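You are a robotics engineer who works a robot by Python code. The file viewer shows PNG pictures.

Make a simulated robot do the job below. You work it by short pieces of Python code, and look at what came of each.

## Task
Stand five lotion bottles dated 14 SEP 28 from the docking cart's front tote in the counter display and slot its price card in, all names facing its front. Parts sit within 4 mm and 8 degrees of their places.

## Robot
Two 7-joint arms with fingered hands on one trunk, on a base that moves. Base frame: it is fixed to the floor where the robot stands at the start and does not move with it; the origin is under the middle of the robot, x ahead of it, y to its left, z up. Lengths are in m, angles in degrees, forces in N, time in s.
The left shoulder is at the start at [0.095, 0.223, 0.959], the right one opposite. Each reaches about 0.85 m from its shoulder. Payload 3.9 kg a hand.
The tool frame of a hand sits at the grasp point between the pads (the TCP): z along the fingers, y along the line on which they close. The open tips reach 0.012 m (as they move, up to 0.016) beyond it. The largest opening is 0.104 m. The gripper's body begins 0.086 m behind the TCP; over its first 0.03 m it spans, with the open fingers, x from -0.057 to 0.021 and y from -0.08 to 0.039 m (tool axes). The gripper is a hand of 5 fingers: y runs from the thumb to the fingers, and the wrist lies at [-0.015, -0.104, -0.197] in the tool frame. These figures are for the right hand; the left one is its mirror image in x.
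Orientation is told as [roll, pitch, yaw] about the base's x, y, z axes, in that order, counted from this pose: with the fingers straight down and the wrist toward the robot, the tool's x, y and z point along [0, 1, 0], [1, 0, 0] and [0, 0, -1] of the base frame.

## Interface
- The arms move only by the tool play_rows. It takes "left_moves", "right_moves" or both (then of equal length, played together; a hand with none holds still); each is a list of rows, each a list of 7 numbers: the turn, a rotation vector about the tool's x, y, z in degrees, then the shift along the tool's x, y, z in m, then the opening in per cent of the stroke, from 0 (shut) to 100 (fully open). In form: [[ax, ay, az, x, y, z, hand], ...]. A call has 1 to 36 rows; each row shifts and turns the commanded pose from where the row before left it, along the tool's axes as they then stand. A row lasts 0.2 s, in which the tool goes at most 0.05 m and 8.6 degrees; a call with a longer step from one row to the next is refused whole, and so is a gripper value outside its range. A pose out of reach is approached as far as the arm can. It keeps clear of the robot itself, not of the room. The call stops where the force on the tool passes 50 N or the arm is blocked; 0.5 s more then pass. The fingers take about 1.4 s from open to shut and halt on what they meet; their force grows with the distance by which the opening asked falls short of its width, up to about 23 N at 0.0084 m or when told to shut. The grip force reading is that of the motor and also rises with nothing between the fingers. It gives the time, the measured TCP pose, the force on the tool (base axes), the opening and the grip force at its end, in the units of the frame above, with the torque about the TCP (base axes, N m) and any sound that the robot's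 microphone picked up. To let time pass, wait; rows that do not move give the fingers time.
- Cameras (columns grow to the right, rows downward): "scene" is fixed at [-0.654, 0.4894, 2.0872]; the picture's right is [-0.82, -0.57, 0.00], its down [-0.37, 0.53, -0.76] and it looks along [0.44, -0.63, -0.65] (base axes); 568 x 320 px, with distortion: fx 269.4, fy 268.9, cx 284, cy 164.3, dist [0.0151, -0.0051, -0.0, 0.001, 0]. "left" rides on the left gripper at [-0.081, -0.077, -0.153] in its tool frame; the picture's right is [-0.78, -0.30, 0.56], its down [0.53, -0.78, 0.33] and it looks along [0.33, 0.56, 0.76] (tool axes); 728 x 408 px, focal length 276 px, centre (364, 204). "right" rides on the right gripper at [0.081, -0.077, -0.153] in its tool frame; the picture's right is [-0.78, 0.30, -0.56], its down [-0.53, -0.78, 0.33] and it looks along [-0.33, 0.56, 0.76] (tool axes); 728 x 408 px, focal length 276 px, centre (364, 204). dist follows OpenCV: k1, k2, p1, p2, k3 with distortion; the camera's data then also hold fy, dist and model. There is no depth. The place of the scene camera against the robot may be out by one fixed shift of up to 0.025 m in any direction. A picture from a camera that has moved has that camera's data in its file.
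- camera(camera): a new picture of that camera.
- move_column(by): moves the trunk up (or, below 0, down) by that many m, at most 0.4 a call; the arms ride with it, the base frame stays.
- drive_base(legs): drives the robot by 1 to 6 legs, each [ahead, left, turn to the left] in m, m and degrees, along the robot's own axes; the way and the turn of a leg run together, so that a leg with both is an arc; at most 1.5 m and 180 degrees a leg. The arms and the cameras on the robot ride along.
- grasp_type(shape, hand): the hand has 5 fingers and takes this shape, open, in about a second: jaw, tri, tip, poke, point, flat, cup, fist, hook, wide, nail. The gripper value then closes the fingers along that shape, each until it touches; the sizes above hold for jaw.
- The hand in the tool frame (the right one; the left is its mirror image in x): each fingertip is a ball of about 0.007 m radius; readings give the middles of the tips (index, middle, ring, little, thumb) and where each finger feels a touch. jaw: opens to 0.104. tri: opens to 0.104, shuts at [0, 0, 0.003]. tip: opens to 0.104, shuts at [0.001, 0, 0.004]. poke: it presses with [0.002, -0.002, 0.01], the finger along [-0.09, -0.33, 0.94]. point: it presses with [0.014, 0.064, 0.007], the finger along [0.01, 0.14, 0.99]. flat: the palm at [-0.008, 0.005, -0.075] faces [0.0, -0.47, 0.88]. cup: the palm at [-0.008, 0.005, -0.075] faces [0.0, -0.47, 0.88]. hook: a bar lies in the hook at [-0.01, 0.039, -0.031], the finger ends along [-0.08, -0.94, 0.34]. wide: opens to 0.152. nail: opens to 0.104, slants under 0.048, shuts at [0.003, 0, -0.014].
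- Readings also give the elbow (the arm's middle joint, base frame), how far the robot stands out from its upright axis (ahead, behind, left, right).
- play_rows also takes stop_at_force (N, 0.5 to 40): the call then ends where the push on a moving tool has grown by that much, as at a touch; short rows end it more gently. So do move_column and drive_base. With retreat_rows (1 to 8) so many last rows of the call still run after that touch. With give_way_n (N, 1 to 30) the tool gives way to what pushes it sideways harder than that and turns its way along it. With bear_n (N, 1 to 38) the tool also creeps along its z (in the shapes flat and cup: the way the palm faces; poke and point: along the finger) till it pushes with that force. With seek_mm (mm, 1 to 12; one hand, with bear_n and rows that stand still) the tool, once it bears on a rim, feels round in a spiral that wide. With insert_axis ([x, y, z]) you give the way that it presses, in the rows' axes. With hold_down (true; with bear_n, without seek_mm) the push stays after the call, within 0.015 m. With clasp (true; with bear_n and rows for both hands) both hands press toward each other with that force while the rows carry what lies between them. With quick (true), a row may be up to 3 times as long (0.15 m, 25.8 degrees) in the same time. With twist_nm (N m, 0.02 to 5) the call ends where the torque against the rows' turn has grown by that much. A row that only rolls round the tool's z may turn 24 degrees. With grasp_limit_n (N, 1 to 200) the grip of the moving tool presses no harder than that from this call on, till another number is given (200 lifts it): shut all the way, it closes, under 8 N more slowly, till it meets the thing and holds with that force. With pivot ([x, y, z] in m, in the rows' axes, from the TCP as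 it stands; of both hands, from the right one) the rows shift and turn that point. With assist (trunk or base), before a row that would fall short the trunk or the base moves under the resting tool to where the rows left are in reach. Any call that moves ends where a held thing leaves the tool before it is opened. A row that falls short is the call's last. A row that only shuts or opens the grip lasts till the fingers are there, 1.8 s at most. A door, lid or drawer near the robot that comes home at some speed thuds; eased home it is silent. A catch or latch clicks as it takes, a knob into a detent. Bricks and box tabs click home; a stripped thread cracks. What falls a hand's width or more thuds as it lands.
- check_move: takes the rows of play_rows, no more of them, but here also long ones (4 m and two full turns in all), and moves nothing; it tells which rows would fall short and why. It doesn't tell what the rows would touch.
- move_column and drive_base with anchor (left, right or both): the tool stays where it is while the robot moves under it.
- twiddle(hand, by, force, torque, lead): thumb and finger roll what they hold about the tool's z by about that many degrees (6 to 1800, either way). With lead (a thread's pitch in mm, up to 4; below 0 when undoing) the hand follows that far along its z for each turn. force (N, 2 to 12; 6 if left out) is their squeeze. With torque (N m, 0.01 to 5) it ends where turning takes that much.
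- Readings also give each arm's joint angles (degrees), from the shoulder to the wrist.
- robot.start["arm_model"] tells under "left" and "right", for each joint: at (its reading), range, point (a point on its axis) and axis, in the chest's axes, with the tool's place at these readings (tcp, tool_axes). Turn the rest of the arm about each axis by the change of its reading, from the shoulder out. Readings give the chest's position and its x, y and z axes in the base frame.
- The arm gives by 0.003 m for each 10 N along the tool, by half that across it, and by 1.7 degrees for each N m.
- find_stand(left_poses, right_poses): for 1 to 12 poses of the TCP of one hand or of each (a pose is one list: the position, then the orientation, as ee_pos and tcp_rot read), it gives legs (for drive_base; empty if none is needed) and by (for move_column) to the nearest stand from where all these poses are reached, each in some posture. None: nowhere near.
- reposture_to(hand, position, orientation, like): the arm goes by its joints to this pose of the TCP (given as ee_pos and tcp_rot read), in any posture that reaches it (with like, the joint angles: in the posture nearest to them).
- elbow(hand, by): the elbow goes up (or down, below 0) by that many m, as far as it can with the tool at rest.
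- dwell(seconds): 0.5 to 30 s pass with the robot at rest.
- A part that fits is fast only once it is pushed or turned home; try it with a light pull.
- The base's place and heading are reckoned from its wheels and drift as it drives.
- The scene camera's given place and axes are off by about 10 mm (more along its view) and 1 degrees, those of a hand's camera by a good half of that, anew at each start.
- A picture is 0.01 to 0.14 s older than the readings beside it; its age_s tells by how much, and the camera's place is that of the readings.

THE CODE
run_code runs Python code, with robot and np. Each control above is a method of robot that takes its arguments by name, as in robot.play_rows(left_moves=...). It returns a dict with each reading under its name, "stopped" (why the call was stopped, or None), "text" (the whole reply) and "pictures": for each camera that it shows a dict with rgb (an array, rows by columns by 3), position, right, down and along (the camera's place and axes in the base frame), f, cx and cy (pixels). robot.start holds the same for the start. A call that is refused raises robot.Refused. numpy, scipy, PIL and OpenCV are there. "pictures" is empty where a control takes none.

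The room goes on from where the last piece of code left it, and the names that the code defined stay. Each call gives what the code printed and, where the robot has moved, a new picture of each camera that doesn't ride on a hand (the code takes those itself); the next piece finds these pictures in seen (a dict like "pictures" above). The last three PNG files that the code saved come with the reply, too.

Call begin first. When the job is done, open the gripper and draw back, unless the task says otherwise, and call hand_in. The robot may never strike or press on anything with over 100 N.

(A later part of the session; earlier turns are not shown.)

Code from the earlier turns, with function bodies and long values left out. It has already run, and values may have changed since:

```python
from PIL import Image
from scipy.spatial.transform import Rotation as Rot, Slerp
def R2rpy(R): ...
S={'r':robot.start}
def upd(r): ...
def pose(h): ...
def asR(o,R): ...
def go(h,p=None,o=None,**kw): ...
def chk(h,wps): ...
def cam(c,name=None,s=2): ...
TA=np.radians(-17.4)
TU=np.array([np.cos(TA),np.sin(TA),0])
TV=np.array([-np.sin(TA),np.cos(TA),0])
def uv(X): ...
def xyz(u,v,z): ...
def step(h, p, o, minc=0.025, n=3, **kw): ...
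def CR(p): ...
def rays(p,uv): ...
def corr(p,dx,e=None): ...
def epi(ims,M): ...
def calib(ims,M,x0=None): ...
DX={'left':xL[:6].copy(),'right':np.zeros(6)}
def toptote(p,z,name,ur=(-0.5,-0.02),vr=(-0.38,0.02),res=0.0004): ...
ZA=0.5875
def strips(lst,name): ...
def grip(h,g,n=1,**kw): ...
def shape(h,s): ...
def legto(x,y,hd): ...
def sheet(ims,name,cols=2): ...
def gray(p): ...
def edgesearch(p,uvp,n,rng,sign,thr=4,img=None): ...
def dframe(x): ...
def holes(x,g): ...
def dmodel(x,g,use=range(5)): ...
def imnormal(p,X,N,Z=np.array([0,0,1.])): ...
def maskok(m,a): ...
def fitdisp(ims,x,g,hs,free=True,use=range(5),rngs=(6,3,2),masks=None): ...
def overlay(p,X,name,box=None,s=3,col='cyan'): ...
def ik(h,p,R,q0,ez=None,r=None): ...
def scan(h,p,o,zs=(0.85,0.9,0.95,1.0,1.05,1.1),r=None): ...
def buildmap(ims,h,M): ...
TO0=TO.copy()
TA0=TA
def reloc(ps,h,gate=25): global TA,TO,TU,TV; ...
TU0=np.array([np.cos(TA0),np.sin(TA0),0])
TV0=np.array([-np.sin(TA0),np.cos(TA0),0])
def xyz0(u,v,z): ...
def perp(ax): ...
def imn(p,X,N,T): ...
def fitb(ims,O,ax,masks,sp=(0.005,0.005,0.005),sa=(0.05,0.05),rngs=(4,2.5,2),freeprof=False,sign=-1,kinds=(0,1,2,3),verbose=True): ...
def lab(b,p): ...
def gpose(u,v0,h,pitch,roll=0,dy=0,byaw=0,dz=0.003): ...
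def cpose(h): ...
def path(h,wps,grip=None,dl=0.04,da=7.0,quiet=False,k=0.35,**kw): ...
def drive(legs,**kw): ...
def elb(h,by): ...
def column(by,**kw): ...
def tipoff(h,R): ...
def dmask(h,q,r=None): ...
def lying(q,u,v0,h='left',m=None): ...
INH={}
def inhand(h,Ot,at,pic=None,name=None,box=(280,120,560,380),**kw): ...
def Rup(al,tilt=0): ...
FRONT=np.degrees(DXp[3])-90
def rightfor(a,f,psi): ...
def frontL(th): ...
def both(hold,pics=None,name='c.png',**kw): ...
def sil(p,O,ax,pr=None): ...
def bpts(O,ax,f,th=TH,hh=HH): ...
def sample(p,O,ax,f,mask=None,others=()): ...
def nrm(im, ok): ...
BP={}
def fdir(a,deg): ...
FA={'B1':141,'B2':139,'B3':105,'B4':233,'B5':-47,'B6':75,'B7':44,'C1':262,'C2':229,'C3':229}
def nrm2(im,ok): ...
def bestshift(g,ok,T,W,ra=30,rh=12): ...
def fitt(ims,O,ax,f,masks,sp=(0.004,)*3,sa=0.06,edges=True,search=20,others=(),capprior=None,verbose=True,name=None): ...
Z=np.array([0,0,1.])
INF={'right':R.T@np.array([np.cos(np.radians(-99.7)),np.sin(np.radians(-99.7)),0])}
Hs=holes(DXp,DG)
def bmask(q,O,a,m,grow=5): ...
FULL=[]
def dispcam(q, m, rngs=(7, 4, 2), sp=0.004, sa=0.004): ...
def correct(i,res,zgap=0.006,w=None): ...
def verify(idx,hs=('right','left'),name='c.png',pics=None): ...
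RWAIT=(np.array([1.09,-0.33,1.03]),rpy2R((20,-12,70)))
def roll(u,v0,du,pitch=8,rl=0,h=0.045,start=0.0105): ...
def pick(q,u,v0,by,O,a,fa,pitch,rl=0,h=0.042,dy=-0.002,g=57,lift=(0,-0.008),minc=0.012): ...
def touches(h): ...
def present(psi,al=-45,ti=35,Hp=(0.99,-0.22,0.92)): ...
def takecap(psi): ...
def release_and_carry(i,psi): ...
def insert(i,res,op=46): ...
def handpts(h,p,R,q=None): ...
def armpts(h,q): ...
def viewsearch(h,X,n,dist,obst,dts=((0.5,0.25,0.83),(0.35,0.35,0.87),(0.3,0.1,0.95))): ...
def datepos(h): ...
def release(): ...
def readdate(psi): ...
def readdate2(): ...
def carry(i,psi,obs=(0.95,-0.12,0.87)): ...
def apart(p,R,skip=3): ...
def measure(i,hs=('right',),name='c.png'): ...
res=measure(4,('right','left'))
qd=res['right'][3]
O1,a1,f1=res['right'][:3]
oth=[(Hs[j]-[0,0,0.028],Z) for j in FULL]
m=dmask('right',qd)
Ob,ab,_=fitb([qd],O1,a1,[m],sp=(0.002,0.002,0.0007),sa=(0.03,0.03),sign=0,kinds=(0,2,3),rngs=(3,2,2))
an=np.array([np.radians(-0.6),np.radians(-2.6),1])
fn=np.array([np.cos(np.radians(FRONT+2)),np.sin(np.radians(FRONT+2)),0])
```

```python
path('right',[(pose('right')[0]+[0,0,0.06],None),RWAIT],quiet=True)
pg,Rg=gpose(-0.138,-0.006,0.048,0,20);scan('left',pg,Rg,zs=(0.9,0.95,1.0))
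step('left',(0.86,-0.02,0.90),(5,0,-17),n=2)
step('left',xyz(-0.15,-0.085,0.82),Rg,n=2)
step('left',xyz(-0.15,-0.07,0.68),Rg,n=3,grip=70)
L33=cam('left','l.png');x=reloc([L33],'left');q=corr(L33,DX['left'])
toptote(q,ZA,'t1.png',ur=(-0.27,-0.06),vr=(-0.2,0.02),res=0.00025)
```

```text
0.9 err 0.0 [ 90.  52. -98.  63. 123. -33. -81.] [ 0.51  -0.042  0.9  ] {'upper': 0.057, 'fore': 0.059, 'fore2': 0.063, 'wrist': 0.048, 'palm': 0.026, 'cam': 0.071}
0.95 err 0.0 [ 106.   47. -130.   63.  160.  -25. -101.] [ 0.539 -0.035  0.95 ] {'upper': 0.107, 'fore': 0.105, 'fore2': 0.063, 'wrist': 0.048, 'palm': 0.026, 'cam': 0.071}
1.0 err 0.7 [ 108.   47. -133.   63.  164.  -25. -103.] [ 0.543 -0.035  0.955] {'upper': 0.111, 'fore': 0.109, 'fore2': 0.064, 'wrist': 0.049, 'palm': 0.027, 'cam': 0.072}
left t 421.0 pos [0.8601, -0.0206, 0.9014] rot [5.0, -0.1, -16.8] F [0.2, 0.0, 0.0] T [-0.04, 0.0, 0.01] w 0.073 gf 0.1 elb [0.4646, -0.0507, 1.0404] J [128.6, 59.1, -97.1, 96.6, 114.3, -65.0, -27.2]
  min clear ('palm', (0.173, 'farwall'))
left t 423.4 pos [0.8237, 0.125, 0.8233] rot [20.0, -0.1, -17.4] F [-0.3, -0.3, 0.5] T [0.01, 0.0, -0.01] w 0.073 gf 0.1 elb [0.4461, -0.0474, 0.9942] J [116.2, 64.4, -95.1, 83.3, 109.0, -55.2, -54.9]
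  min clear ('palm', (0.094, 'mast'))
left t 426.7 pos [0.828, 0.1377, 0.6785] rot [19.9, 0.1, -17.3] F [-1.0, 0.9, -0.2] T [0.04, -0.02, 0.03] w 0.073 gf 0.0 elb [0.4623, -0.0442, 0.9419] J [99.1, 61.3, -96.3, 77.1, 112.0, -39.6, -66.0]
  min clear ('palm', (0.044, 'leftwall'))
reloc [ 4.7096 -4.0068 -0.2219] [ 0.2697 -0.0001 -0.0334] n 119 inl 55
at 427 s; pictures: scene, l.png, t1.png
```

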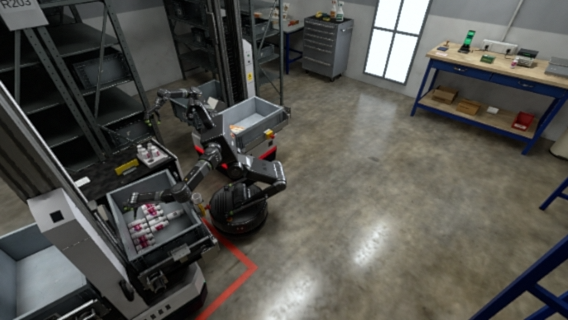

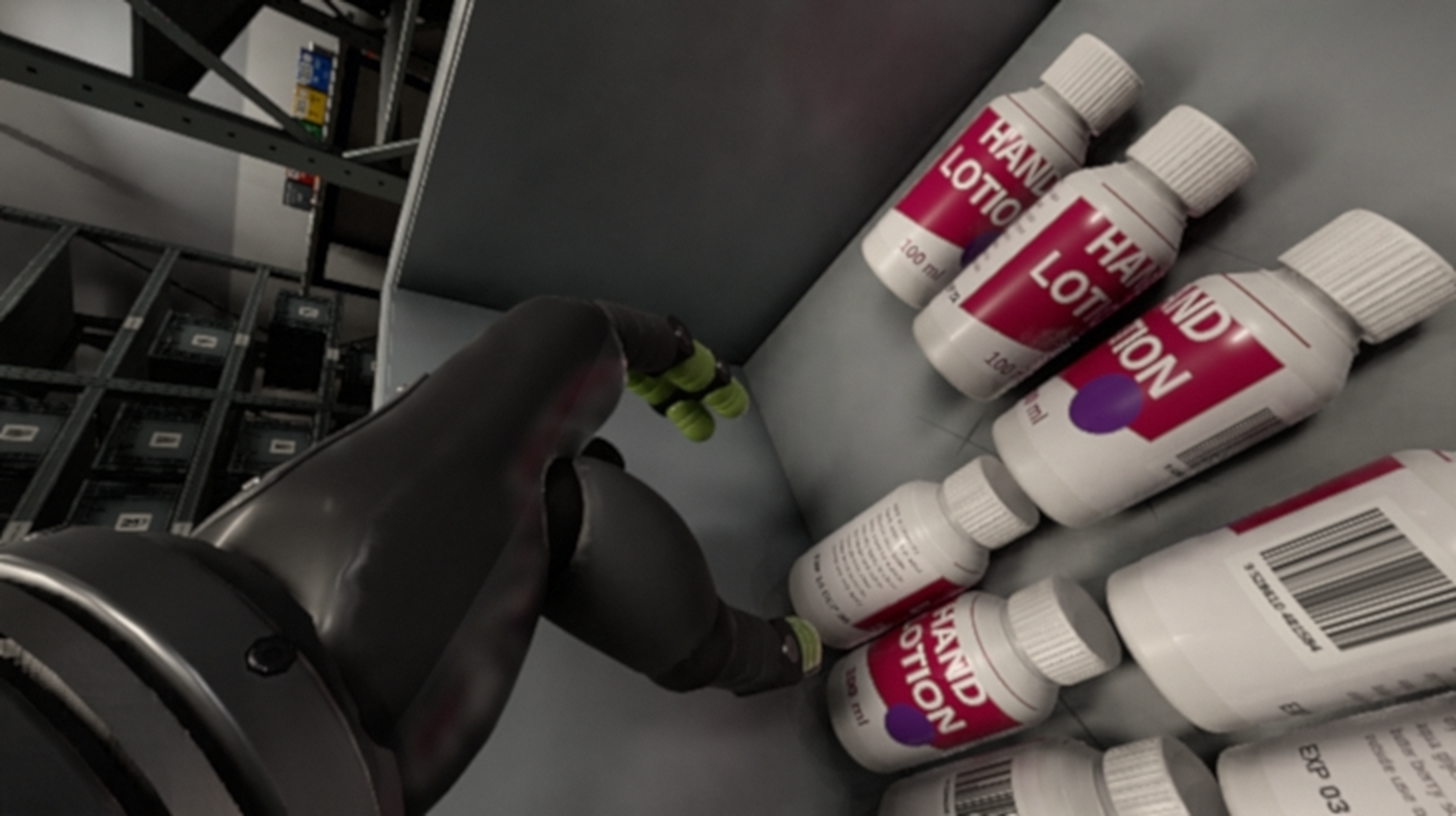

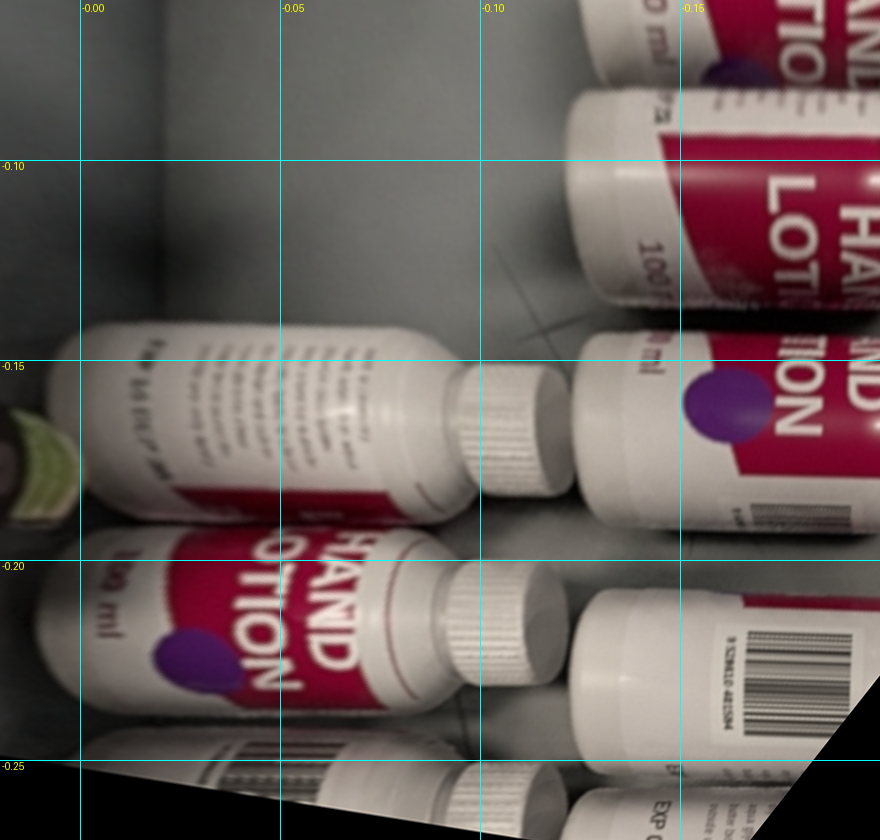

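```python
(u,v0,by),O,a=lying(q,-0.167,-0.007)
roll(u,v0,0.021,pitch=8,rl=18,h=0.044)
step('left',xyz(-0.135,-0.07,0.67),gpose(0,0,0,0,20)[1],n=1,grip=70,minc=0.012)
L34=cam('left');q=corr(L34,DX['left'])
toptote(q,ZA,'t1.png',ur=(-0.27,-0.06),vr=(-0.2,0.02),res=0.00025)
(u,v0,by),O,a=lying(q,u+0.021,v0)
```

```text
bottle n [59] rms 0.36 sd [0.3023 0.6579 0.4625 0.2331 0.1139]
u,v0,yaw [-0.1666 -0.0032 -1.0193]
left t 429.4 pos [0.8017, 0.1706, 0.6313] rot [17.9, 7.8, -17.0] F [-0.2, -0.4, -0.6] T [-0.04, 0.01, 0.03] w 0.0134 gf 0.0 elb [0.4925, -0.0398, 0.9309] J [96.1, 55.7, -98.2, 64.0, 113.3, -43.8, -72.6]
  min clear ('palm', (0.018, 'leftwall'))
left t 431.4 pos [0.8015, 0.1715, 0.6243] rot [18.1, 7.9, -17.0] F [-0.2, 0.5, 1.0] T [-0.01, 0.01, 0.04] w 0.0153 gf 0.1 elb [0.4966, -0.0405, 0.9272] J [95.1, 55.3, -97.8, 63.3, 113.5, -43.4, -73.3]
   >> left_touch: [[-0.0141, 0.0129, 0.0111], -, -, -, -]
   >> stopped in row 8 (left hand): the force on the tool changed by as much as was asked; the commanded pose now lies on the row's line, as far along as the tool got
touch dz 0.0029775904039912593
left t 433.8 pos [0.8199, 0.1667, 0.6298] rot [17.9, 8.2, -17.5] F [0.7, -0.8, 5.4] T [-0.06, -0.08, 0.01] w 0.0134 gf 0.0 elb [0.5101, -0.0385, 0.9286] J [95.7, 52.9, -97.7, 62.5, 112.1, -43.8, -71.3]
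   >> left_touch: [[-0.0123, 0.0149, 0.0128], -, -, -, -]
left t 436.2 pos [0.8369, 0.1607, 0.6269] rot [17.9, 8.0, -17.2] F [0.4, -0.4, 0.3] T [-0.02, -0.03, 0.01] w 0.0142 gf 0.0 elb [0.5243, -0.0401, 0.9256] J [95.9, 51.0, -98.0, 62.5, 110.5, -43.2, -68.3]
   >> left_touch: [[-0.0142, 0.0152, 0.011], -, -, -, -]
left t 438.7 pos [0.8438, 0.1346, 0.668] rot [20.1, 0.0, -16.9] F [0.1, 0.5, -0.9] T [0.01, 0.01, 0.01] w 0.0714 gf 0.0 elb [0.4767, -0.042, 0.9341] J [96.8, 58.8, -94.9, 75.7, 109.8, -38.1, -63.9]
  min clear ('palm', (0.044, 'leftwall'))
bottle n [60] rms 0.34 sd [0.288  0.5491 0.4553 0.2622 0.1139]
u,v0,yaw [-0.1441 -0.0014 -1.4422]
at 439 s; pictures: scene, t1.png
```

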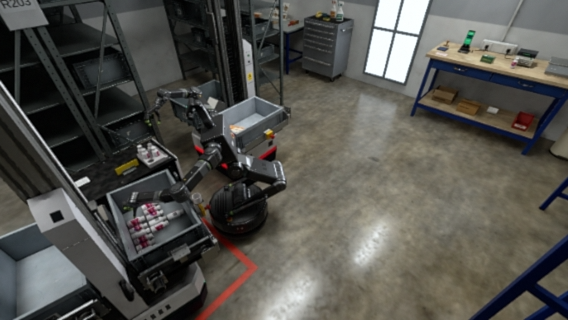

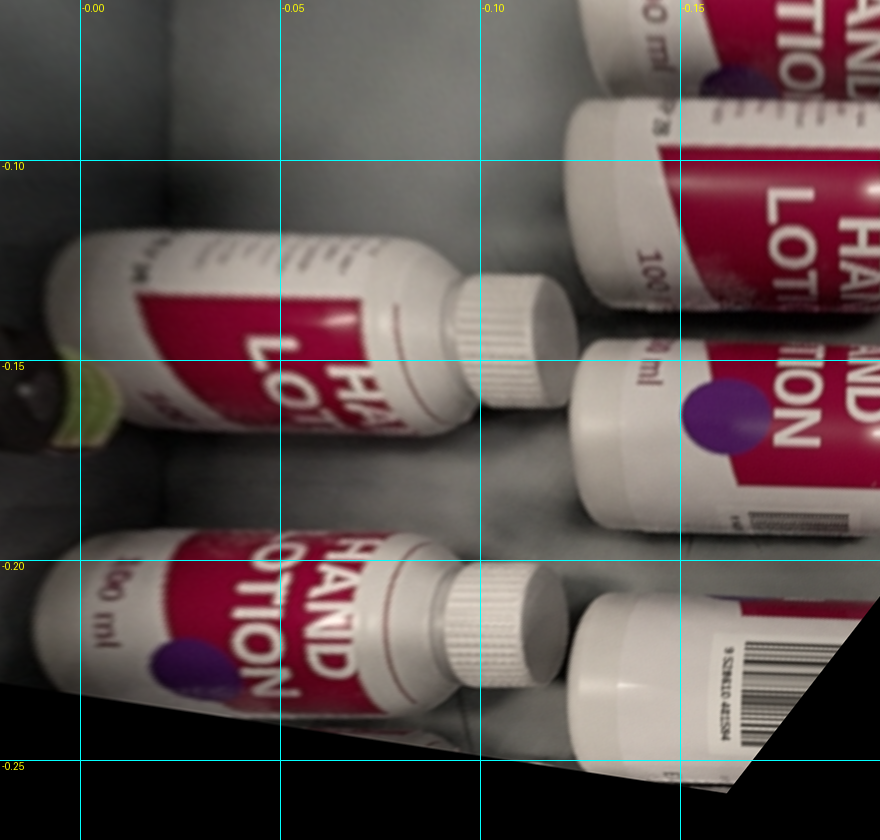

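```python
roll(u,v0,0.012,pitch=8,rl=18,h=0.046,start=0.007)
step('left',xyz(-0.125,-0.07,0.67),gpose(0,0,0,0,20)[1],n=1,grip=70,minc=0.012)
L35=cam('left');q=corr(L35,DX['left'])
toptote(q,ZA,'t1.png',ur=(-0.27,-0.06),vr=(-0.2,0.02),res=0.0003)
(u,v0,by),O,a=lying(q,u+0.012,v0)
O2,a2,f2=fitt([q],O,a,fdir(a,43),[dmask('left',q)],sp=(0.002,0.002,0.0005),sa=0.01,search=20,name='c.png')
print(uv(O2),np.degrees(np.arctan2(a2@TU,-a2@TV)),np.degrees(np.arctan2(-f2@TU,f2[2])))
```

```text
left t 441.2 pos [0.8223, 0.1639, 0.6359] rot [18.0, 7.8, -17.0] F [0.6, -0.1, -0.4] T [0.01, -0.01, 0.0] w 0.0131 gf 0.0 elb [0.502, -0.0414, 0.9258] J [95.4, 53.8, -95.5, 64.6, 109.2, -44.5, -68.4]
  min clear ('palm', (0.02, 'leftwall'))
left t 443.4 pos [0.8239, 0.1646, 0.6233] rot [18.0, 7.8, -17.0] F [-0.7, 0.4, 1.5] T [-0.03, -0.01, -0.02] w 0.0118 gf 0.0 elb [0.5086, -0.0401, 0.9209] J [94.2, 52.5, -96.6, 62.5, 111.0, -42.9, -70.2]
   >> left_touch: [[-0.0132, 0.0133, 0.012], -, -, -, -]
   >> stopped in row 9 (left hand): the force on the tool changed by as much as was asked; the commanded pose now lies on the row's line, as far along as the tool got
touch dz 0.0009790060317116378
left t 445.0 pos [0.8346, 0.1623, 0.6231] rot [18.4, 8.2, -16.8] F [-0.4, -0.4, 2.3] T [-0.02, 0.0, -0.01] w 0.0125 gf 0.0 elb [0.5219, -0.0402, 0.9224] J [94.5, 51.0, -96.9, 62.1, 109.7, -42.6, -68.5]
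   >> left_touch: [[-0.0134, 0.013, 0.0116], -, -, -, -]
left t 446.8 pos [0.8434, 0.1579, 0.6214] rot [17.7, 8.0, -17.5] F [-1.1, 0.7, 3.0] T [-0.03, 0.0, 0.03] w 0.0131 gf 0.0 elb [0.5264, -0.0355, 0.919] J [94.3, 49.5, -96.5, 61.0, 109.8, -43.3, -68.4]
   >> left_touch: [[-0.013, 0.0149, 0.0109], -, -, -, -]
left t 449.8 pos [0.8553, 0.1332, 0.6693] rot [20.0, -0.1, -17.2] F [-0.8, 0.3, 0.4] T [-0.01, -0.01, -0.01] w 0.0718 gf 0.0 elb [0.488, -0.042, 0.9325] J [95.6, 56.7, -93.2, 74.0, 108.9, -38.7, -63.5]
  min clear ('palm', (0.042, 'leftwall'))
bottle n [14] rms 0.42 sd [0.563  0.4195 0.499  1.4029 0.114 ]
u,v0,yaw [-0.1362 -0.0039  2.3946]
  fitt dv mm [-2.8 13.8 -1. ] deg [ -1.5   1.1 -70. ] n [6185] rms 0.440
[-0.1431  0.0085  0.5866] 0.5354196927879638 -27.004273554857484
at 450 s; pictures: scene, t1.png, c.png
```

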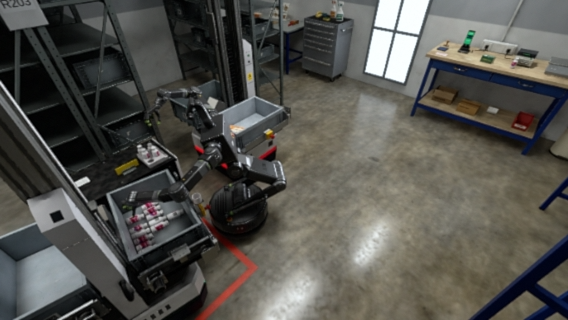

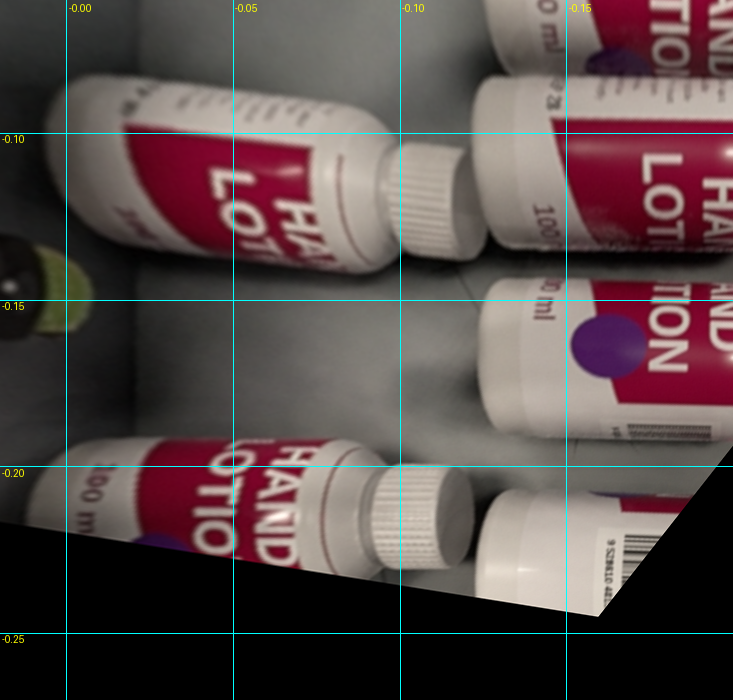

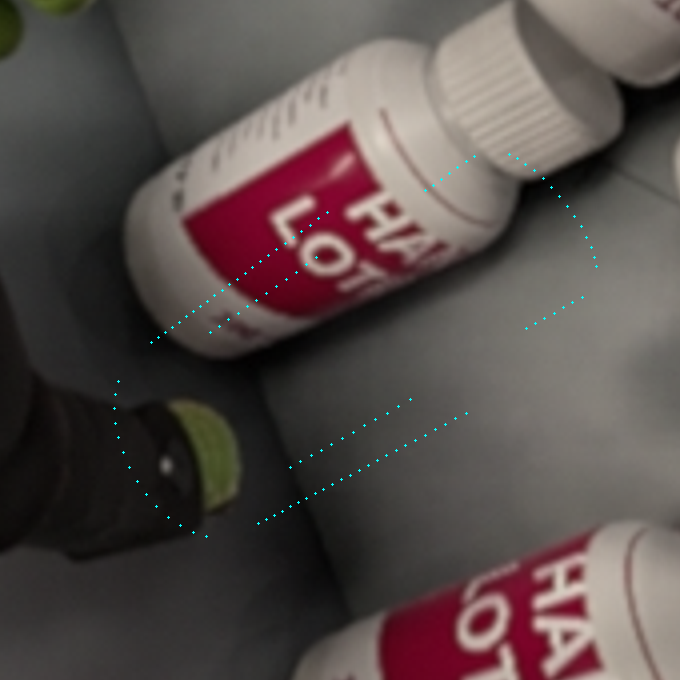

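```python
upd(robot.dwell(seconds=1.0));L36=cam('left');q=corr(L36,DX['left'])
yw=np.radians(-8);a0=-TV*np.cos(yw)+TU*np.sin(yw)
O,a,_=fitb([q],xyz(-0.106,-0.005,ZA),a0,[dmask('left',q)],sp=(0.005,0.005,0.0005),sa=(0.05,0.002),rngs=(6,3,2))
O,a,f=fitt([q],O,a,fdir(a,66),[dmask('left',q)],sp=(0.002,0.002,0.0005),sa=0.01,search=15,name='c.png')
c=O+0.048*a;by=np.degrees(np.arctan2(a@TU,-a@TV));fa=np.degrees(np.arctan2(-f@TU,f[2]));print(uv(O),uv(c),uv(O+0.108*a),by,fa)
for b in ('B5','B6','B7','B4'):
    Ob,ab=xyz((BP[b][0]-TO0)@TU0,(BP[b][0]-TO0)@TV0,ZA),Rot.from_rotvec([0,0,TA-TA0]).apply(BP[b][1])
    if b!='B4': fitt([q],Ob,ab,fdir(ab,FA[b]),[dmask('left',q)],sp=(0.002,0.002,0.0005),sa=0.01,search=9,edges=False)
```

```text
bottle n [63] rms 0.38 sd [0.3053 0.3891 0.4645 0.2854 0.1139]
  fitt dv mm [ -3.8 -10.   -1.4] deg [-0.4 -0.5  9.4] n [9170] rms 0.145
[-0.1085 -0.013   0.5869] [-0.1142 -0.0606  0.5864] [-0.1214 -0.1202  0.5858] -6.861410537523473 75.33187967156952
  fitt dv mm [ 1.  -0.3  0.1] deg [ 0.7 -0.6  4.4] n [9690] rms 0.237
  fitt dv mm [ 1.1 -0.2 -0.3] deg [-0.6 -0.5  3. ] n [9778] rms 0.241
  fitt dv mm [ 1.5 -0.6 -0.6] deg [-0.5 -0.8  2.1] n [9884] rms 0.232
at 451 s; pictures: scene, c.png
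```

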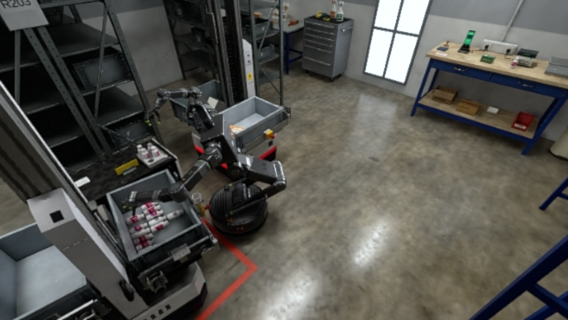

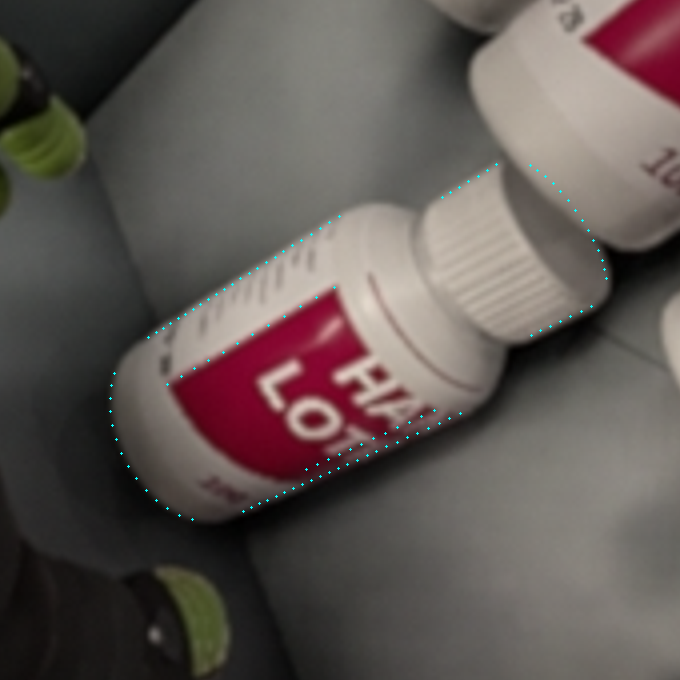

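```python
pick(q,-0.1142,-0.0126,by,O,a,75,0,rl=19,h=0.048,dy=0.0,g=62,lift=(0.0,0.0))
p,R=cpose('left');step('left',p+[0,0,0.24]-0.07*TV,None,n=3,dl=0.025,minc=0.012)
L37=cam('left','l0.png')
for al,ti in ((-30,45),(-20,50)):
    RH=Rup(al,ti);Hp=np.array([0.99,-0.21,0.92]);a=RH@INH['left'][1];f=RH@INF['left'];O=Hp+RH@INH['left'][0]
    scan('left',Hp,RH,zs=(0.97,))
    for psi in (90,110):
        RR=rightfor(a,f,psi);print(al,psi,R2rpy(RR),min(np.linalg.norm(x-y)-r1-r2 for x,r1 in handpts('right',O+0.102*a,RR)[3:9] for y,r2 in handpts('left',Hp,RH)));scan('right',O+0.1*a,RR,zs=(1.02,))
for psi in (90,110): scan('right',Hs[0]+[0,0,0.08],(0,0,psi),zs=(1.0,))
```

```text
fitt dv mm [-0.1  0.  -0.1] deg [-0.1  0.   0.1] n [9175] rms 0.125
left t 452.2 pos [0.8675, 0.1365, 0.6267] rot [18.7, 0.0, -23.8] F [0.3, -0.3, -0.4] T [-0.02, 0.0, -0.02] w 0.0637 gf 0.0 elb [0.5186, -0.0416, 0.9063] J [90.2, 50.7, -90.1, 62.6, 118.8, -42.7, -80.9]
  min clear ('palm', (0.03, 'leftwall'))
left t 454.9 pos [0.8657, 0.1366, 0.5902] rot [18.8, 0.1, -23.8] F [-0.1, 0.9, 0.6] T [-0.03, -0.01, 0.01] w 0.0637 gf 0.0 elb [0.5251, -0.0431, 0.8838] J [85.2, 48.6, -87.6, 58.6, 119.9, -41.2, -85.4]
{'upper': (0.043, 'rightwall'), 'fore': (0.047, 'rightwall'), 'fore2': (0.056, 'leftwall'), 'wrist': (0.045, 'leftwall'), 'palm': (0.031, 'leftwall'), 'cam': (0.068, 'leftwall')}
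left t 457.2 pos [0.8671, 0.138, 0.5914] rot [18.7, 0.0, -23.8] F [0.1, 0.3, 0.7] T [0.03, -0.02, 0.03] w 0.0395 gf 12.5 elb [0.5264, -0.0465, 0.8846] J [85.2, 48.4, -87.6, 58.4, 119.9, -41.2, -85.4]
   >> left_mean force: [-0.1, -0.04, 0.02]
   >> left_touch: [[-0.0096, 0.0211, 0.0039], [0.0092, 0.0209, 0.004], -, -, [-0.0005, -0.0232, 0.0032]]
   >> right_mean force: [-0.07, 0.26, 0.04]
(array([0.0443, 0.0003, 0.0197]), array([-0.9503, -0.0033, -0.3113])) front angle 75.82656619758662
left t 458.9 pos [0.8675, 0.1388, 0.6453] rot [19.0, 0.4, -24.2] F [0.3, -0.6, -0.9] T [0.0, -0.01, -0.01] w 0.0383 gf 11.9 elb [0.5131, -0.0412, 0.9132] J [91.8, 51.6, -89.7, 64.2, 117.0, -44.3, -79.0]
   >> left_touch: [[-0.0088, 0.0212, 0.0037], [0.0094, 0.0206, 0.0033], -, -, [0.0, -0.0225, 0.0029]]
left t 462.7 pos [0.8459, 0.0708, 0.8881] rot [19.1, 0.4, -24.2] F [0.2, 0.4, -0.2] T [0.0, 0.01, -0.08] w 0.0383 gf 12.3 elb [0.457, -0.0472, 1.0096] J [118.6, 61.7, -87.8, 87.3, 109.1, -64.9, -51.0]
   >> left_touch: [[-0.0089, 0.0217, 0.0042], [0.0093, 0.0212, 0.0046], -, -, [0.0006, -0.0229, 0.0029]]
  min clear ('palm', (0.136, 'mast'))
0.97 err 0.0 [105.  40. -72. 128.  52. -75. 119.] [ 0.582 -0.04   0.97 ] {'upper': 0.125, 'fore': 0.136, 'fore2': 0.164, 'wrist': 0.183, 'palm': 0.135, 'cam': 0.206}
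-30 90 [26.6452  3.5521 52.5365] 0.02971910631510627
1.02 err 0.0 [115.  35. -69. 108.  82. -78.  77.] [ 1.17  -0.606  1.02 ] {'upper': 0.433, 'fore': 0.427, 'fore2': 0.359, 'wrist': 0.312, 'palm': 0.243, 'cam': 0.335}
-30 110 [26.3467 -5.4438 70.42  ] 0.04663980389097959
1.02 err 0.0 [116.  40. -74. 107.  90. -62.  54.] [ 1.175 -0.635  1.02 ] {'upper': 0.44, 'fore': 0.447, 'fore2': 0.361, 'wrist': 0.314, 'palm': 0.244, 'cam': 0.335}
0.97 err 0.0 [105.  32. -69. 127.  50. -93. 125.] [ 0.627 -0.049  0.97 ] {'upper': 0.125, 'fore': 0.137, 'fore2': 0.167, 'wrist': 0.196, 'palm': 0.141, 'cam': 0.219}
-20 90 [31.616   4.1875 62.8722] 0.029719106315106145
1.02 err 0.0 [115.  38. -73. 103.  93. -67.  62.] [ 1.174 -0.623  1.02 ] {'upper': 0.437, 'fore': 0.441, 'fore2': 0.365, 'wrist': 0.317, 'palm': 0.245, 'cam': 0.34}
-20 110 [31.2942 -6.3268 79.9123] 0.046639803890979645
1.02 err 0.0 [116.  42. -78. 101. 106. -54.  35.] [ 1.176 -0.643  1.02 ] {'upper': 0.441, 'fore': 0.455, 'fore2': 0.366, 'wrist': 0.318, 'palm': 0.246, 'cam': 0.34}
1.0 err 0.0 [113.  41. -96.  91.  91. -51.   7.] [ 1.178 -0.635  1.   ] {'upper': 0.437, 'fore': 0.433, 'fore2': 0.312, 'wrist': 0.279, 'palm': 0.239, 'cam': 0.23}
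1.0 err 0.0 [113.  39. -97.  82. 111. -54. -27.] [ 1.176 -0.623  1.   ] {'upper': 0.434, 'fore': 0.432, 'fore2': 0.336, 'wrist': 0.297, 'palm': 0.243, 'cam': 0.261}
at 463 s; pictures: scene, l0.png
```

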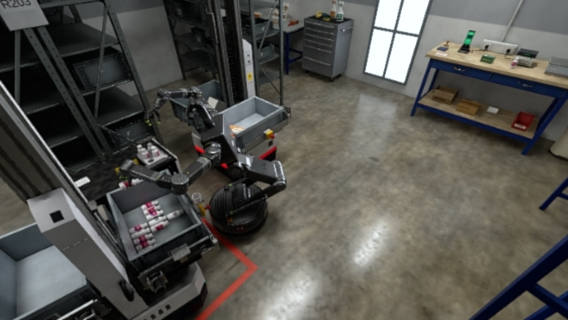

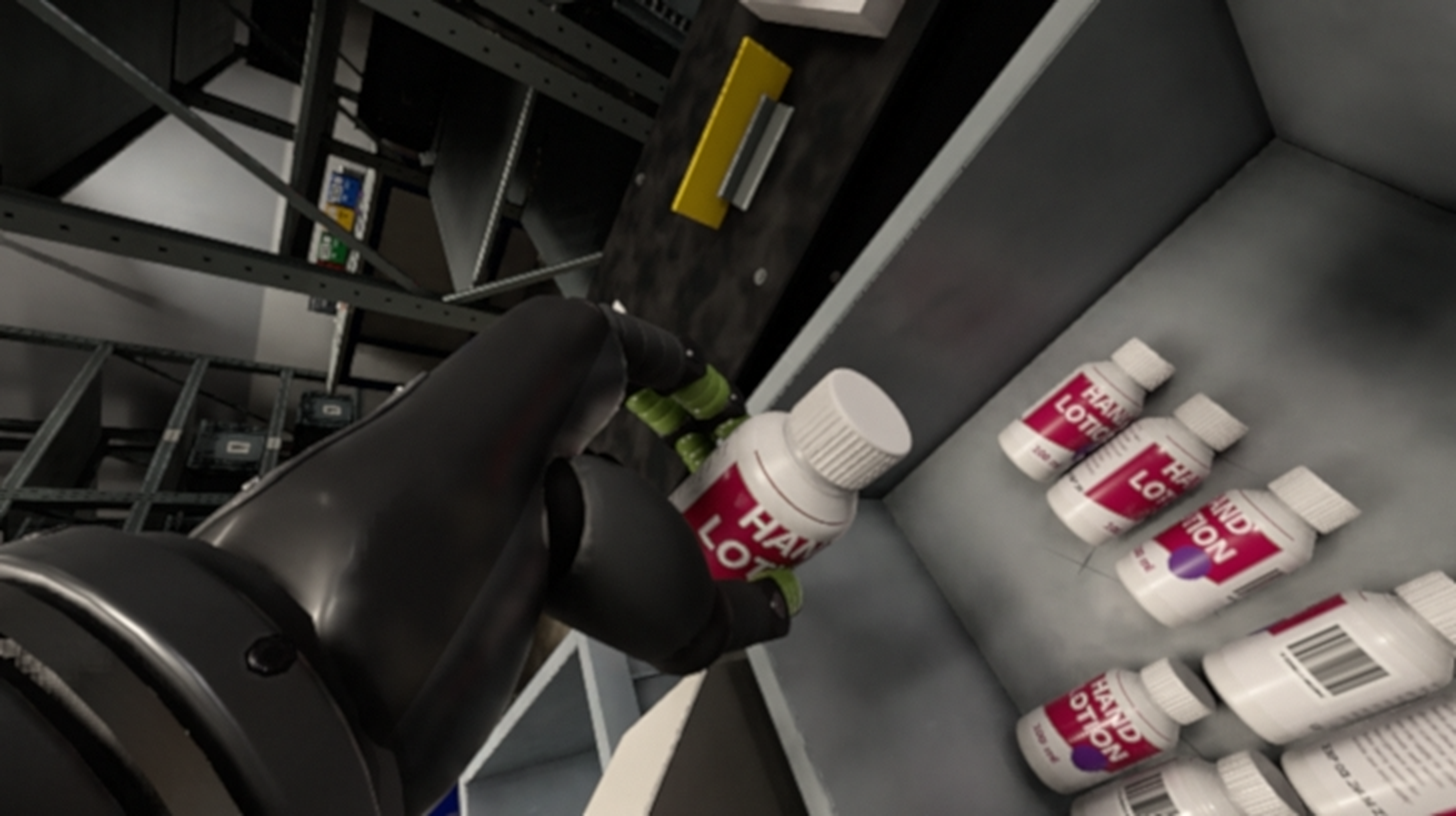

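```python
print(pose('left'),pose('right'))
```

```text
(array([0.8459, 0.0708, 0.8881]), array([[ 0.3894,  0.9121,  0.1281],
       [ 0.861 , -0.4099,  0.3012],
       [ 0.3272, -0.007 , -0.9449]])) (array([ 1.0906, -0.3312,  1.0299]), array([[-0.9081,  0.3333, -0.2536],
       [ 0.2557,  0.9208,  0.2947],
       [ 0.3317,  0.2028, -0.9213]]))
at 463 s; pictures: none, as the robot has not moved
```

```python
print(INH['left'],INF['left'])
Hp=np.array((0.99,-0.21,0.92))
for al,ti in [(-30,45),(-20,50)]:
    RH=Rup(al,ti);a=RH@INH['left'][1];f=RH@INF['left'];O=Hp+RH@INH['left'][0]
    print(al,ti,'a',a.round(2),'f',f.round(2),'O',O.round(3),'left rpy',R2rpy(RH))
    for psi in (95,100,105,110):
        RR=rightfor(a,f,psi)
        d=min(np.linalg.norm(x-y)-r1-r2 for x,r1 in handpts('right',O+0.102*a,RR) for y,r2 in handpts('left',Hp,RH))
        print('  psi',psi,np.round(R2rpy(RR),1),'apart %.3f'%d)
```

```text
(array([0.0443, 0.0003, 0.0197]), array([-0.9503, -0.0033, -0.3113])) [ 0.0835 -0.9662 -0.244 ]
-30 45 a [ 0.39 -0.23  0.89] f [-0.68 -0.72  0.11] O [ 0.975 -0.201  0.875] left rpy [-45.   0.  60.]
  psi 95 [26.8  1.3 57. ] apart 0.019
  psi 100 [26.8 -1.  61.5] apart 0.017
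  psi 105 [26.7 -3.2 65.9] apart 0.016
  psi 110 [26.3 -5.4 70.4] apart 0.014
-20 50 a [ 0.49 -0.18  0.85] f [-0.54 -0.83  0.13] O [ 0.97  -0.203  0.876] left rpy [-40.   0.  70.]
  psi 95 [31.8  1.6 67.1] apart 0.019
  psi 100 [31.8 -1.1 71.4] apart 0.017
  psi 105 [31.7 -3.7 75.6] apart 0.016
  psi 110 [31.3 -6.3 79.9] apart 0.014
at 463 s; pictures: none, as the robot has not moved
```

```python
for al,ti in [(-30,45),(-20,50),(-45,35)]:
    RH=Rup(al,ti);a=RH@INH['left'][1];f=RH@INF['left'];O=Hp+RH@INH['left'][0]
    for psi in (60,80,100):
        RR=rightfor(a,f,psi)
        L=sorted([(np.linalg.norm(x-y)-r1-r2,i,j) for i,(x,r1) in enumerate(handpts('right',O+0.102*a,RR)) for j,(y,r2) in enumerate(handpts('left',Hp,RH))])[:3]
        print(al,ti,psi,np.round(R2rpy(RR)),[(round(d,3),i,j) for d,i,j in L])
```

```text
-30 45 60 [22. 16. 25.] [(np.float64(0.018), 1, 9), (np.float64(0.026), 1, 3), (np.float64(0.027), 1, 1)]
-30 45 80 [26.  8. 44.] [(np.float64(0.022), 1, 9), (np.float64(0.024), 1, 1), (np.float64(0.025), 0, 2)]
-30 45 100 [27. -1. 61.] [(np.float64(0.017), 0, 2), (np.float64(0.024), 1, 1), (np.float64(0.024), 0, 0)]
-20 50 60 [26. 19. 36.] [(np.float64(0.018), 1, 9), (np.float64(0.026), 1, 3), (np.float64(0.027), 1, 1)]
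-20 50 80 [31.  9. 54.] [(np.float64(0.022), 1, 9), (np.float64(0.024), 1, 1), (np.float64(0.025), 0, 2)]
-20 50 100 [32. -1. 71.] [(np.float64(0.017), 0, 2), (np.float64(0.024), 1, 1), (np.float64(0.024), 0, 0)]
-45 35 60 [14. 10.  8.] [(np.float64(0.018), 1, 9), (np.float64(0.026), 1, 3), (np.float64(0.027), 1, 1)]
-45 35 80 [16.  5. 27.] [(np.float64(0.022), 1, 9), (np.float64(0.024), 1, 1), (np.float64(0.025), 0, 2)]
-45 35 100 [17. -1. 47.] [(np.float64(0.017), 0, 2), (np.float64(0.024), 1, 1), (np.float64(0.024), 0, 0)]
at 463 s; pictures: none, as the robot has not moved
```

```python
psi=100
RH=Rup(-30,45);a=RH@INH['left'][1];f=RH@INF['left'];O=Hp+RH@INH['left'][0];RR=rightfor(a,f,psi)
chk('right',[(O+0.2*a,RR),(O+0.102*a,RR),((1.07,-0.34,0.96),(0,0,psi+32))])
chk('left',[(Hp,RH)])
scan('left',Hp,RH)
print('right now vs left final',min(np.linalg.norm(x-y)-r1-r2 for x,r1 in handpts('right',*pose('right'))+armpts('right',S['r']['right_joint angles']) for y,r2 in handpts('left',Hp,RH)+[(O+a*t,0.025) for t in (0,0.05,0.1)]))
```

```text
every row is in reach
right fingertips at the last pose, as now bent (base frame): [[1.045, -0.324, 0.956], [1.058, -0.312, 0.956], [1.094, -0.328, 1.015], [1.103, -0.322, 1.021], [1.091, -0.362, 0.957]]
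every row is in reach
left fingertips at the last pose, as now bent (base frame): [[1.012, -0.193, 0.921], [1.001, -0.186, 0.908], [0.933, -0.183, 0.946], [0.922, -0.178, 0.942], [0.978, -0.237, 0.915]]
0.85 err 0.0 [ 80.  27. -43. 128.  43. -95. 101.] [ 0.635 -0.076  0.85 ] {'upper': 0.011, 'fore': 0.016, 'fore2': 0.079, 'wrist': 0.183, 'palm': 0.135, 'cam': 0.206}
0.9 err 0.0 [ 89.  34. -54. 128.  48. -86. 110.] [ 0.608 -0.053  0.9  ] {'upper': 0.061, 'fore': 0.067, 'fore2': 0.115, 'wrist': 0.183, 'palm': 0.135, 'cam': 0.206}
0.95 err 0.0 [100.  39. -66. 128.  51. -78. 117.] [ 0.588 -0.041  0.95 ] {'upper': 0.108, 'fore': 0.116, 'fore2': 0.15, 'wrist': 0.183, 'palm': 0.135, 'cam': 0.206}
1.0 err 0.0 [112.  42. -80. 128.  53. -70. 123.] [ 0.573 -0.04   1.   ] {'upper': 0.148, 'fore': 0.164, 'fore2': 0.184, 'wrist': 0.183, 'palm': 0.135, 'cam': 0.206}
1.05 err 0.0 [125.  42. -94. 128.  55. -62. 130.] [ 0.563 -0.047  1.05 ] {'upper': 0.183, 'fore': 0.212, 'fore2': 0.216, 'wrist': 0.183, 'palm': 0.135, 'cam': 0.206}
1.1 err 0.0 [ 137.   41. -108.  128.   55.  -54.  137.] [ 0.557 -0.064  1.1  ] {'upper': 0.213, 'fore': 0.248, 'fore2': 0.217, 'wrist': 0.183, 'palm': 0.135, 'cam': 0.206}
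right now vs left final 0.09688170139439278
at 463 s; pictures: scene
```

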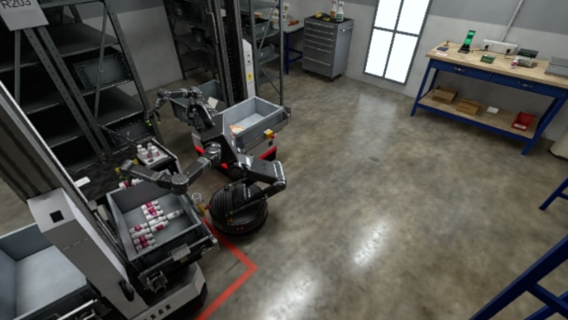

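```python
step('left',Hp,RH,n=4,dl=0.03,da=6)
O,a,f,Xd,nd=datepos('left'); go('right',O+0.2*a,rightfor(a,f,psi),grip=50)
pl=cam('left');pr=cam('right')
Image.fromarray(np.vstack([pl['rgb'],pr['rgb']])).save('a.png')
```

```text
left t 468.6 pos [0.9902, -0.211, 0.9198] rot [-45.0, -0.1, 60.2] F [0.4, -0.3, -1.4] T [0.03, 0.04, -0.01] w 0.0382 gf 12.2 elb [0.5696, -0.0441, 1.0252] J [118.0, 42.1, -85.7, 128.4, 54.0, -67.3, 126.9]
   >> left_touch: [[-0.0076, 0.0209, 0.0034], [0.0088, 0.0211, 0.0042], -, -, [-0.0009, -0.0241, 0.0035]]
  min clear ('palm', (0.137, 'rightwall'))
right t 469.8 pos [1.0524, -0.2466, 1.0528] rot [26.9, -1.0, 61.9] F [0.0, -0.1, -0.7] T [0.0, 0.0, 0.04] w 0.0507 gf 0.1 elb [1.1478, -0.6688, 1.1126] J [140.9, 41.6, -89.5, 96.8, 108.9, -64.8, 53.1]
   >> left_touch: [[-0.0086, 0.0198, 0.0036], [0.008, 0.0206, 0.0024], -, -, [0.0002, -0.0236, 0.003]]
at 470 s; pictures: scene, a.png
```

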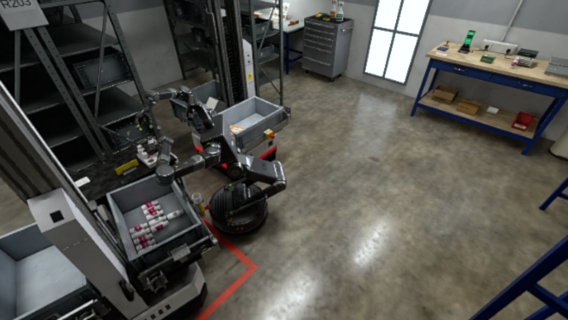

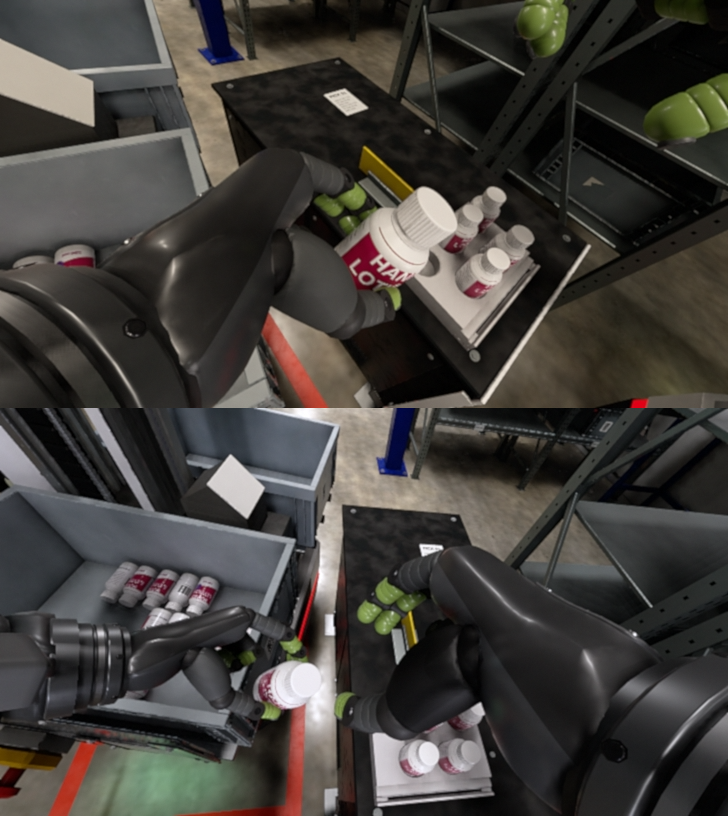

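```python
takecap(psi)
print(touches('right'))
```

```text
bottle n [13, 70] rms 0.44 sd [0.2537 0.2183 0.4319 0.3189 0.3691]
in left (array([0.046 , 0.0031, 0.0164]), array([-0.9488, -0.0388, -0.3136])) world [ 0.9733 -0.1986  0.8776] [ 0.3678 -0.2581  0.8933]
bottle n [27, 28] rms 0.51 sd [0.4587 0.319  0.4979 0.3501 0.6314]
in left (array([0.0458, 0.0038, 0.0159]), array([-0.9465, -0.0676, -0.3155])) world [ 0.9734 -0.1977  0.8777] [ 0.3509 -0.2816  0.8931]
right t 473.4 pos [1.0099, -0.2288, 0.9689] rot [26.1, -4.3, 59.8] F [-0.5, 0.7, -0.2] T [0.03, -0.01, 0.0] w 0.0502 gf 0.1 elb [1.1557, -0.6592, 1.1011] J [136.4, 40.9, -95.3, 112.6, 89.9, -53.7, 73.0]
   >> left_touch: [[-0.0088, 0.021, 0.0038], [0.0088, 0.0208, 0.0038], -, -, [-0.0009, -0.0242, 0.003]]
cap in right [0.0015 0.0016 0.001 ]
right t 476.5 pos [1.0103, -0.2286, 0.969] rot [26.0, -4.2, 59.6] F [1.2, 1.9, -0.5] T [0.0, -0.01, 0.02] w 0.0241 gf 13.3 elb [1.1557, -0.6592, 1.1011] J [136.3, 40.9, -95.3, 112.5, 89.9, -53.7, 73.0]
   >> left_mean force: [-0.17, -1.17, -1.05]
   >> left_touch: [[-0.0073, 0.0199, 0.004], [0.0092, 0.0205, 0.004], -, -, [-0.0002, -0.0243, 0.0029]]
   >> right_mean force: [0.27, 1.14, -0.01]
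   >> right_touch: [[0.0056, 0.0151, 0.0044], [-0.0076, 0.0163, 0.0027], -, -, [-0.0006, -0.0128, 0.0029]]
[[0.0056, 0.0151, 0.0044], [-0.0076, 0.0163, 0.0027], None, None, [-0.0006, -0.0128, 0.0029]]
at 477 s; pictures: scene, c.png, l.png
```

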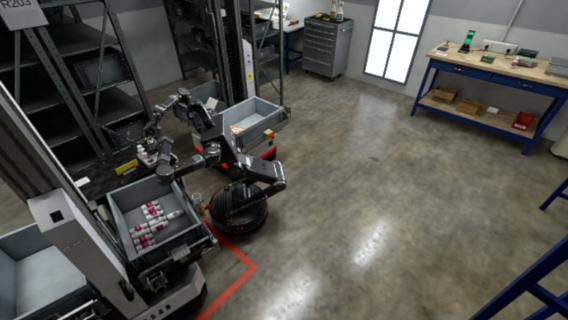

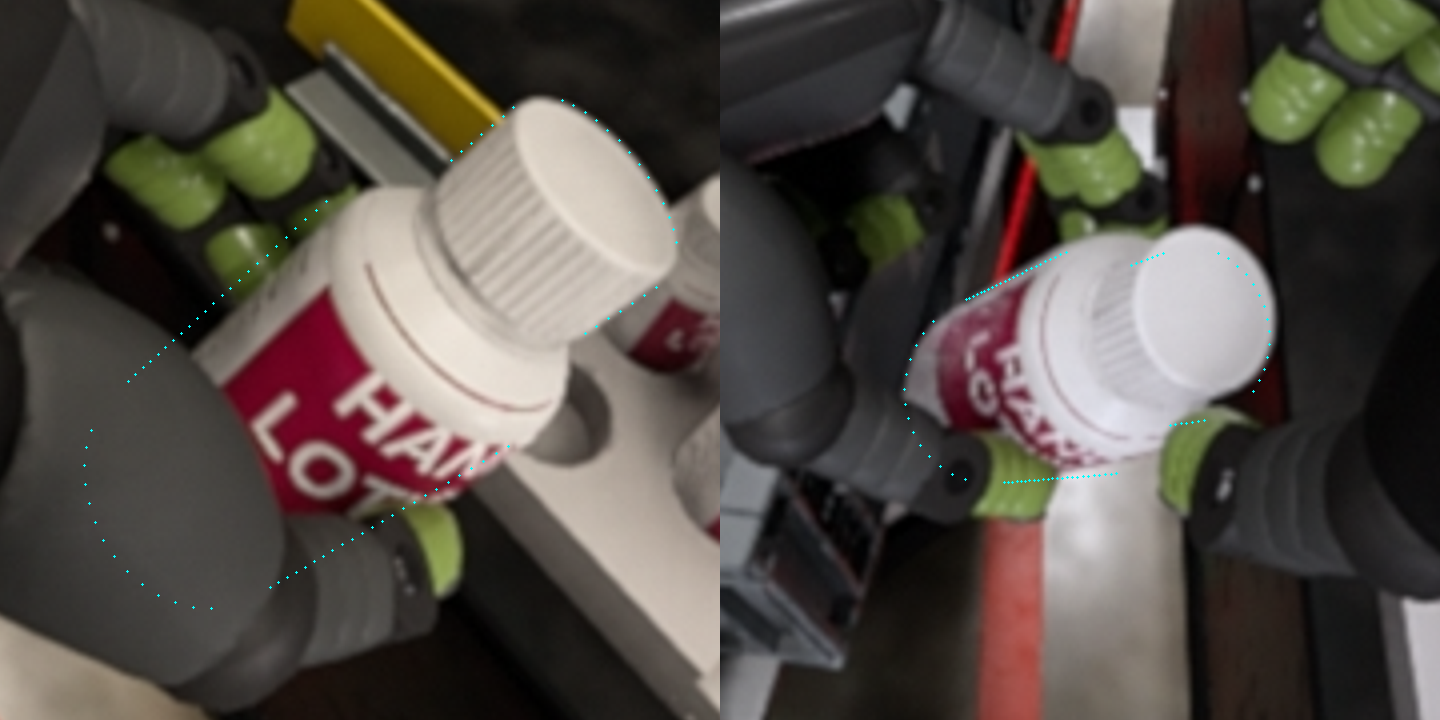

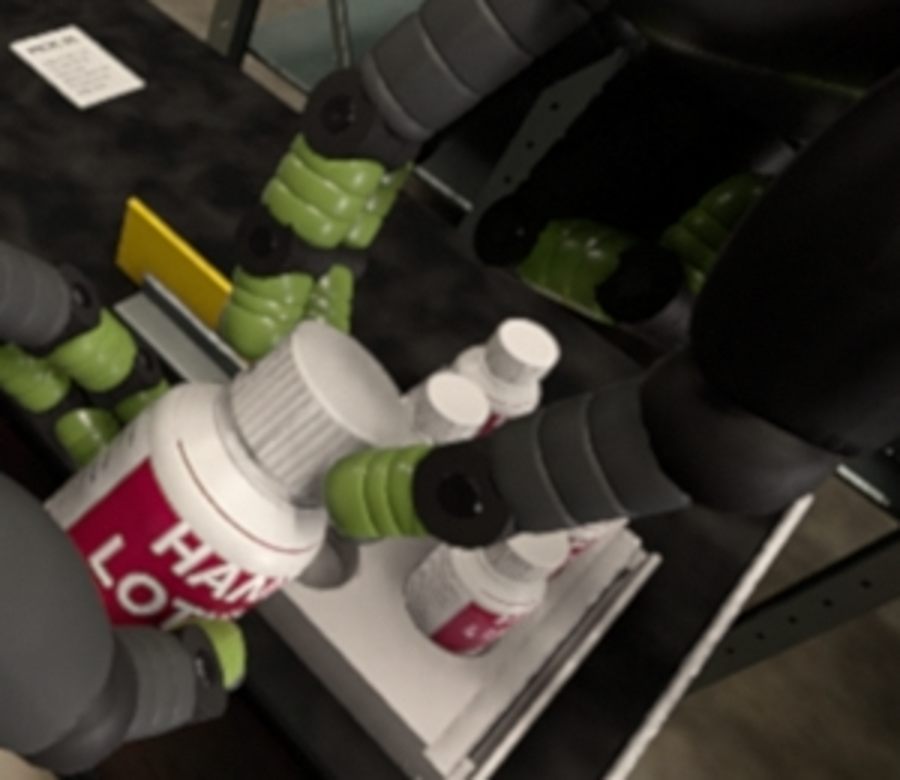

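```python
release()
print(touches('right'))
r=go('right',(1.07,-0.34,0.96),(0,0,psi+32),dl=0.025,da=6)
step('left',(1.0,-0.13,0.89),(0,-30,0),n=2)
pl=cam('left');Image.fromarray(pl['rgb']).save('a.png')
print(min(np.linalg.norm(x-y)-r1-r2 for x,r1 in handpts('right',*pose('right'))+armpts('right',S['r']['right_joint angles']) for y,r2 in handpts('left',np.array((1.07,-0.20,0.87)),asR((0,-35,-2),None))))
```

```text
[[0.0056, 0.0135, 0.0034], [-0.0073, 0.0147, 0.0022], None, None, [-0.0018, -0.0144, 0.0026]]
right t 484.2 pos [1.0697, -0.342, 0.9623] rot [0.1, -0.3, 132.0] F [0.8, -0.6, -2.1] T [0.0, 0.02, -0.03] w 0.0232 gf 17.9 elb [1.1743, -0.6851, 1.0393] J [122.6, 49.0, -76.5, 98.8, 124.7, -81.2, -30.0]
   >> right_touch: [[0.0056, 0.0129, 0.0033], [-0.0086, 0.0146, 0.0025], -, -, [-0.0015, -0.0129, 0.0026]]
left t 487.6 pos [0.9991, -0.128, 0.8911] rot [0.1, -29.9, -0.2] F [-0.1, 0.0, 0.7] T [0.01, 0.01, 0.0] w 0.0757 gf 0.0 elb [0.5167, -0.0371, 0.9975] J [113.9, 52.0, -91.2, 115.7, 61.6, -31.0, 37.7]
   >> right_touch: [[0.0061, 0.013, 0.0026], [-0.0076, 0.0156, 0.0031], -, -, [-0.0009, -0.0123, 0.0035]]
  min clear ('palm', (0.119, 'farwall'))
0.06259142751975745
at 488 s; pictures: scene, a.png
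```

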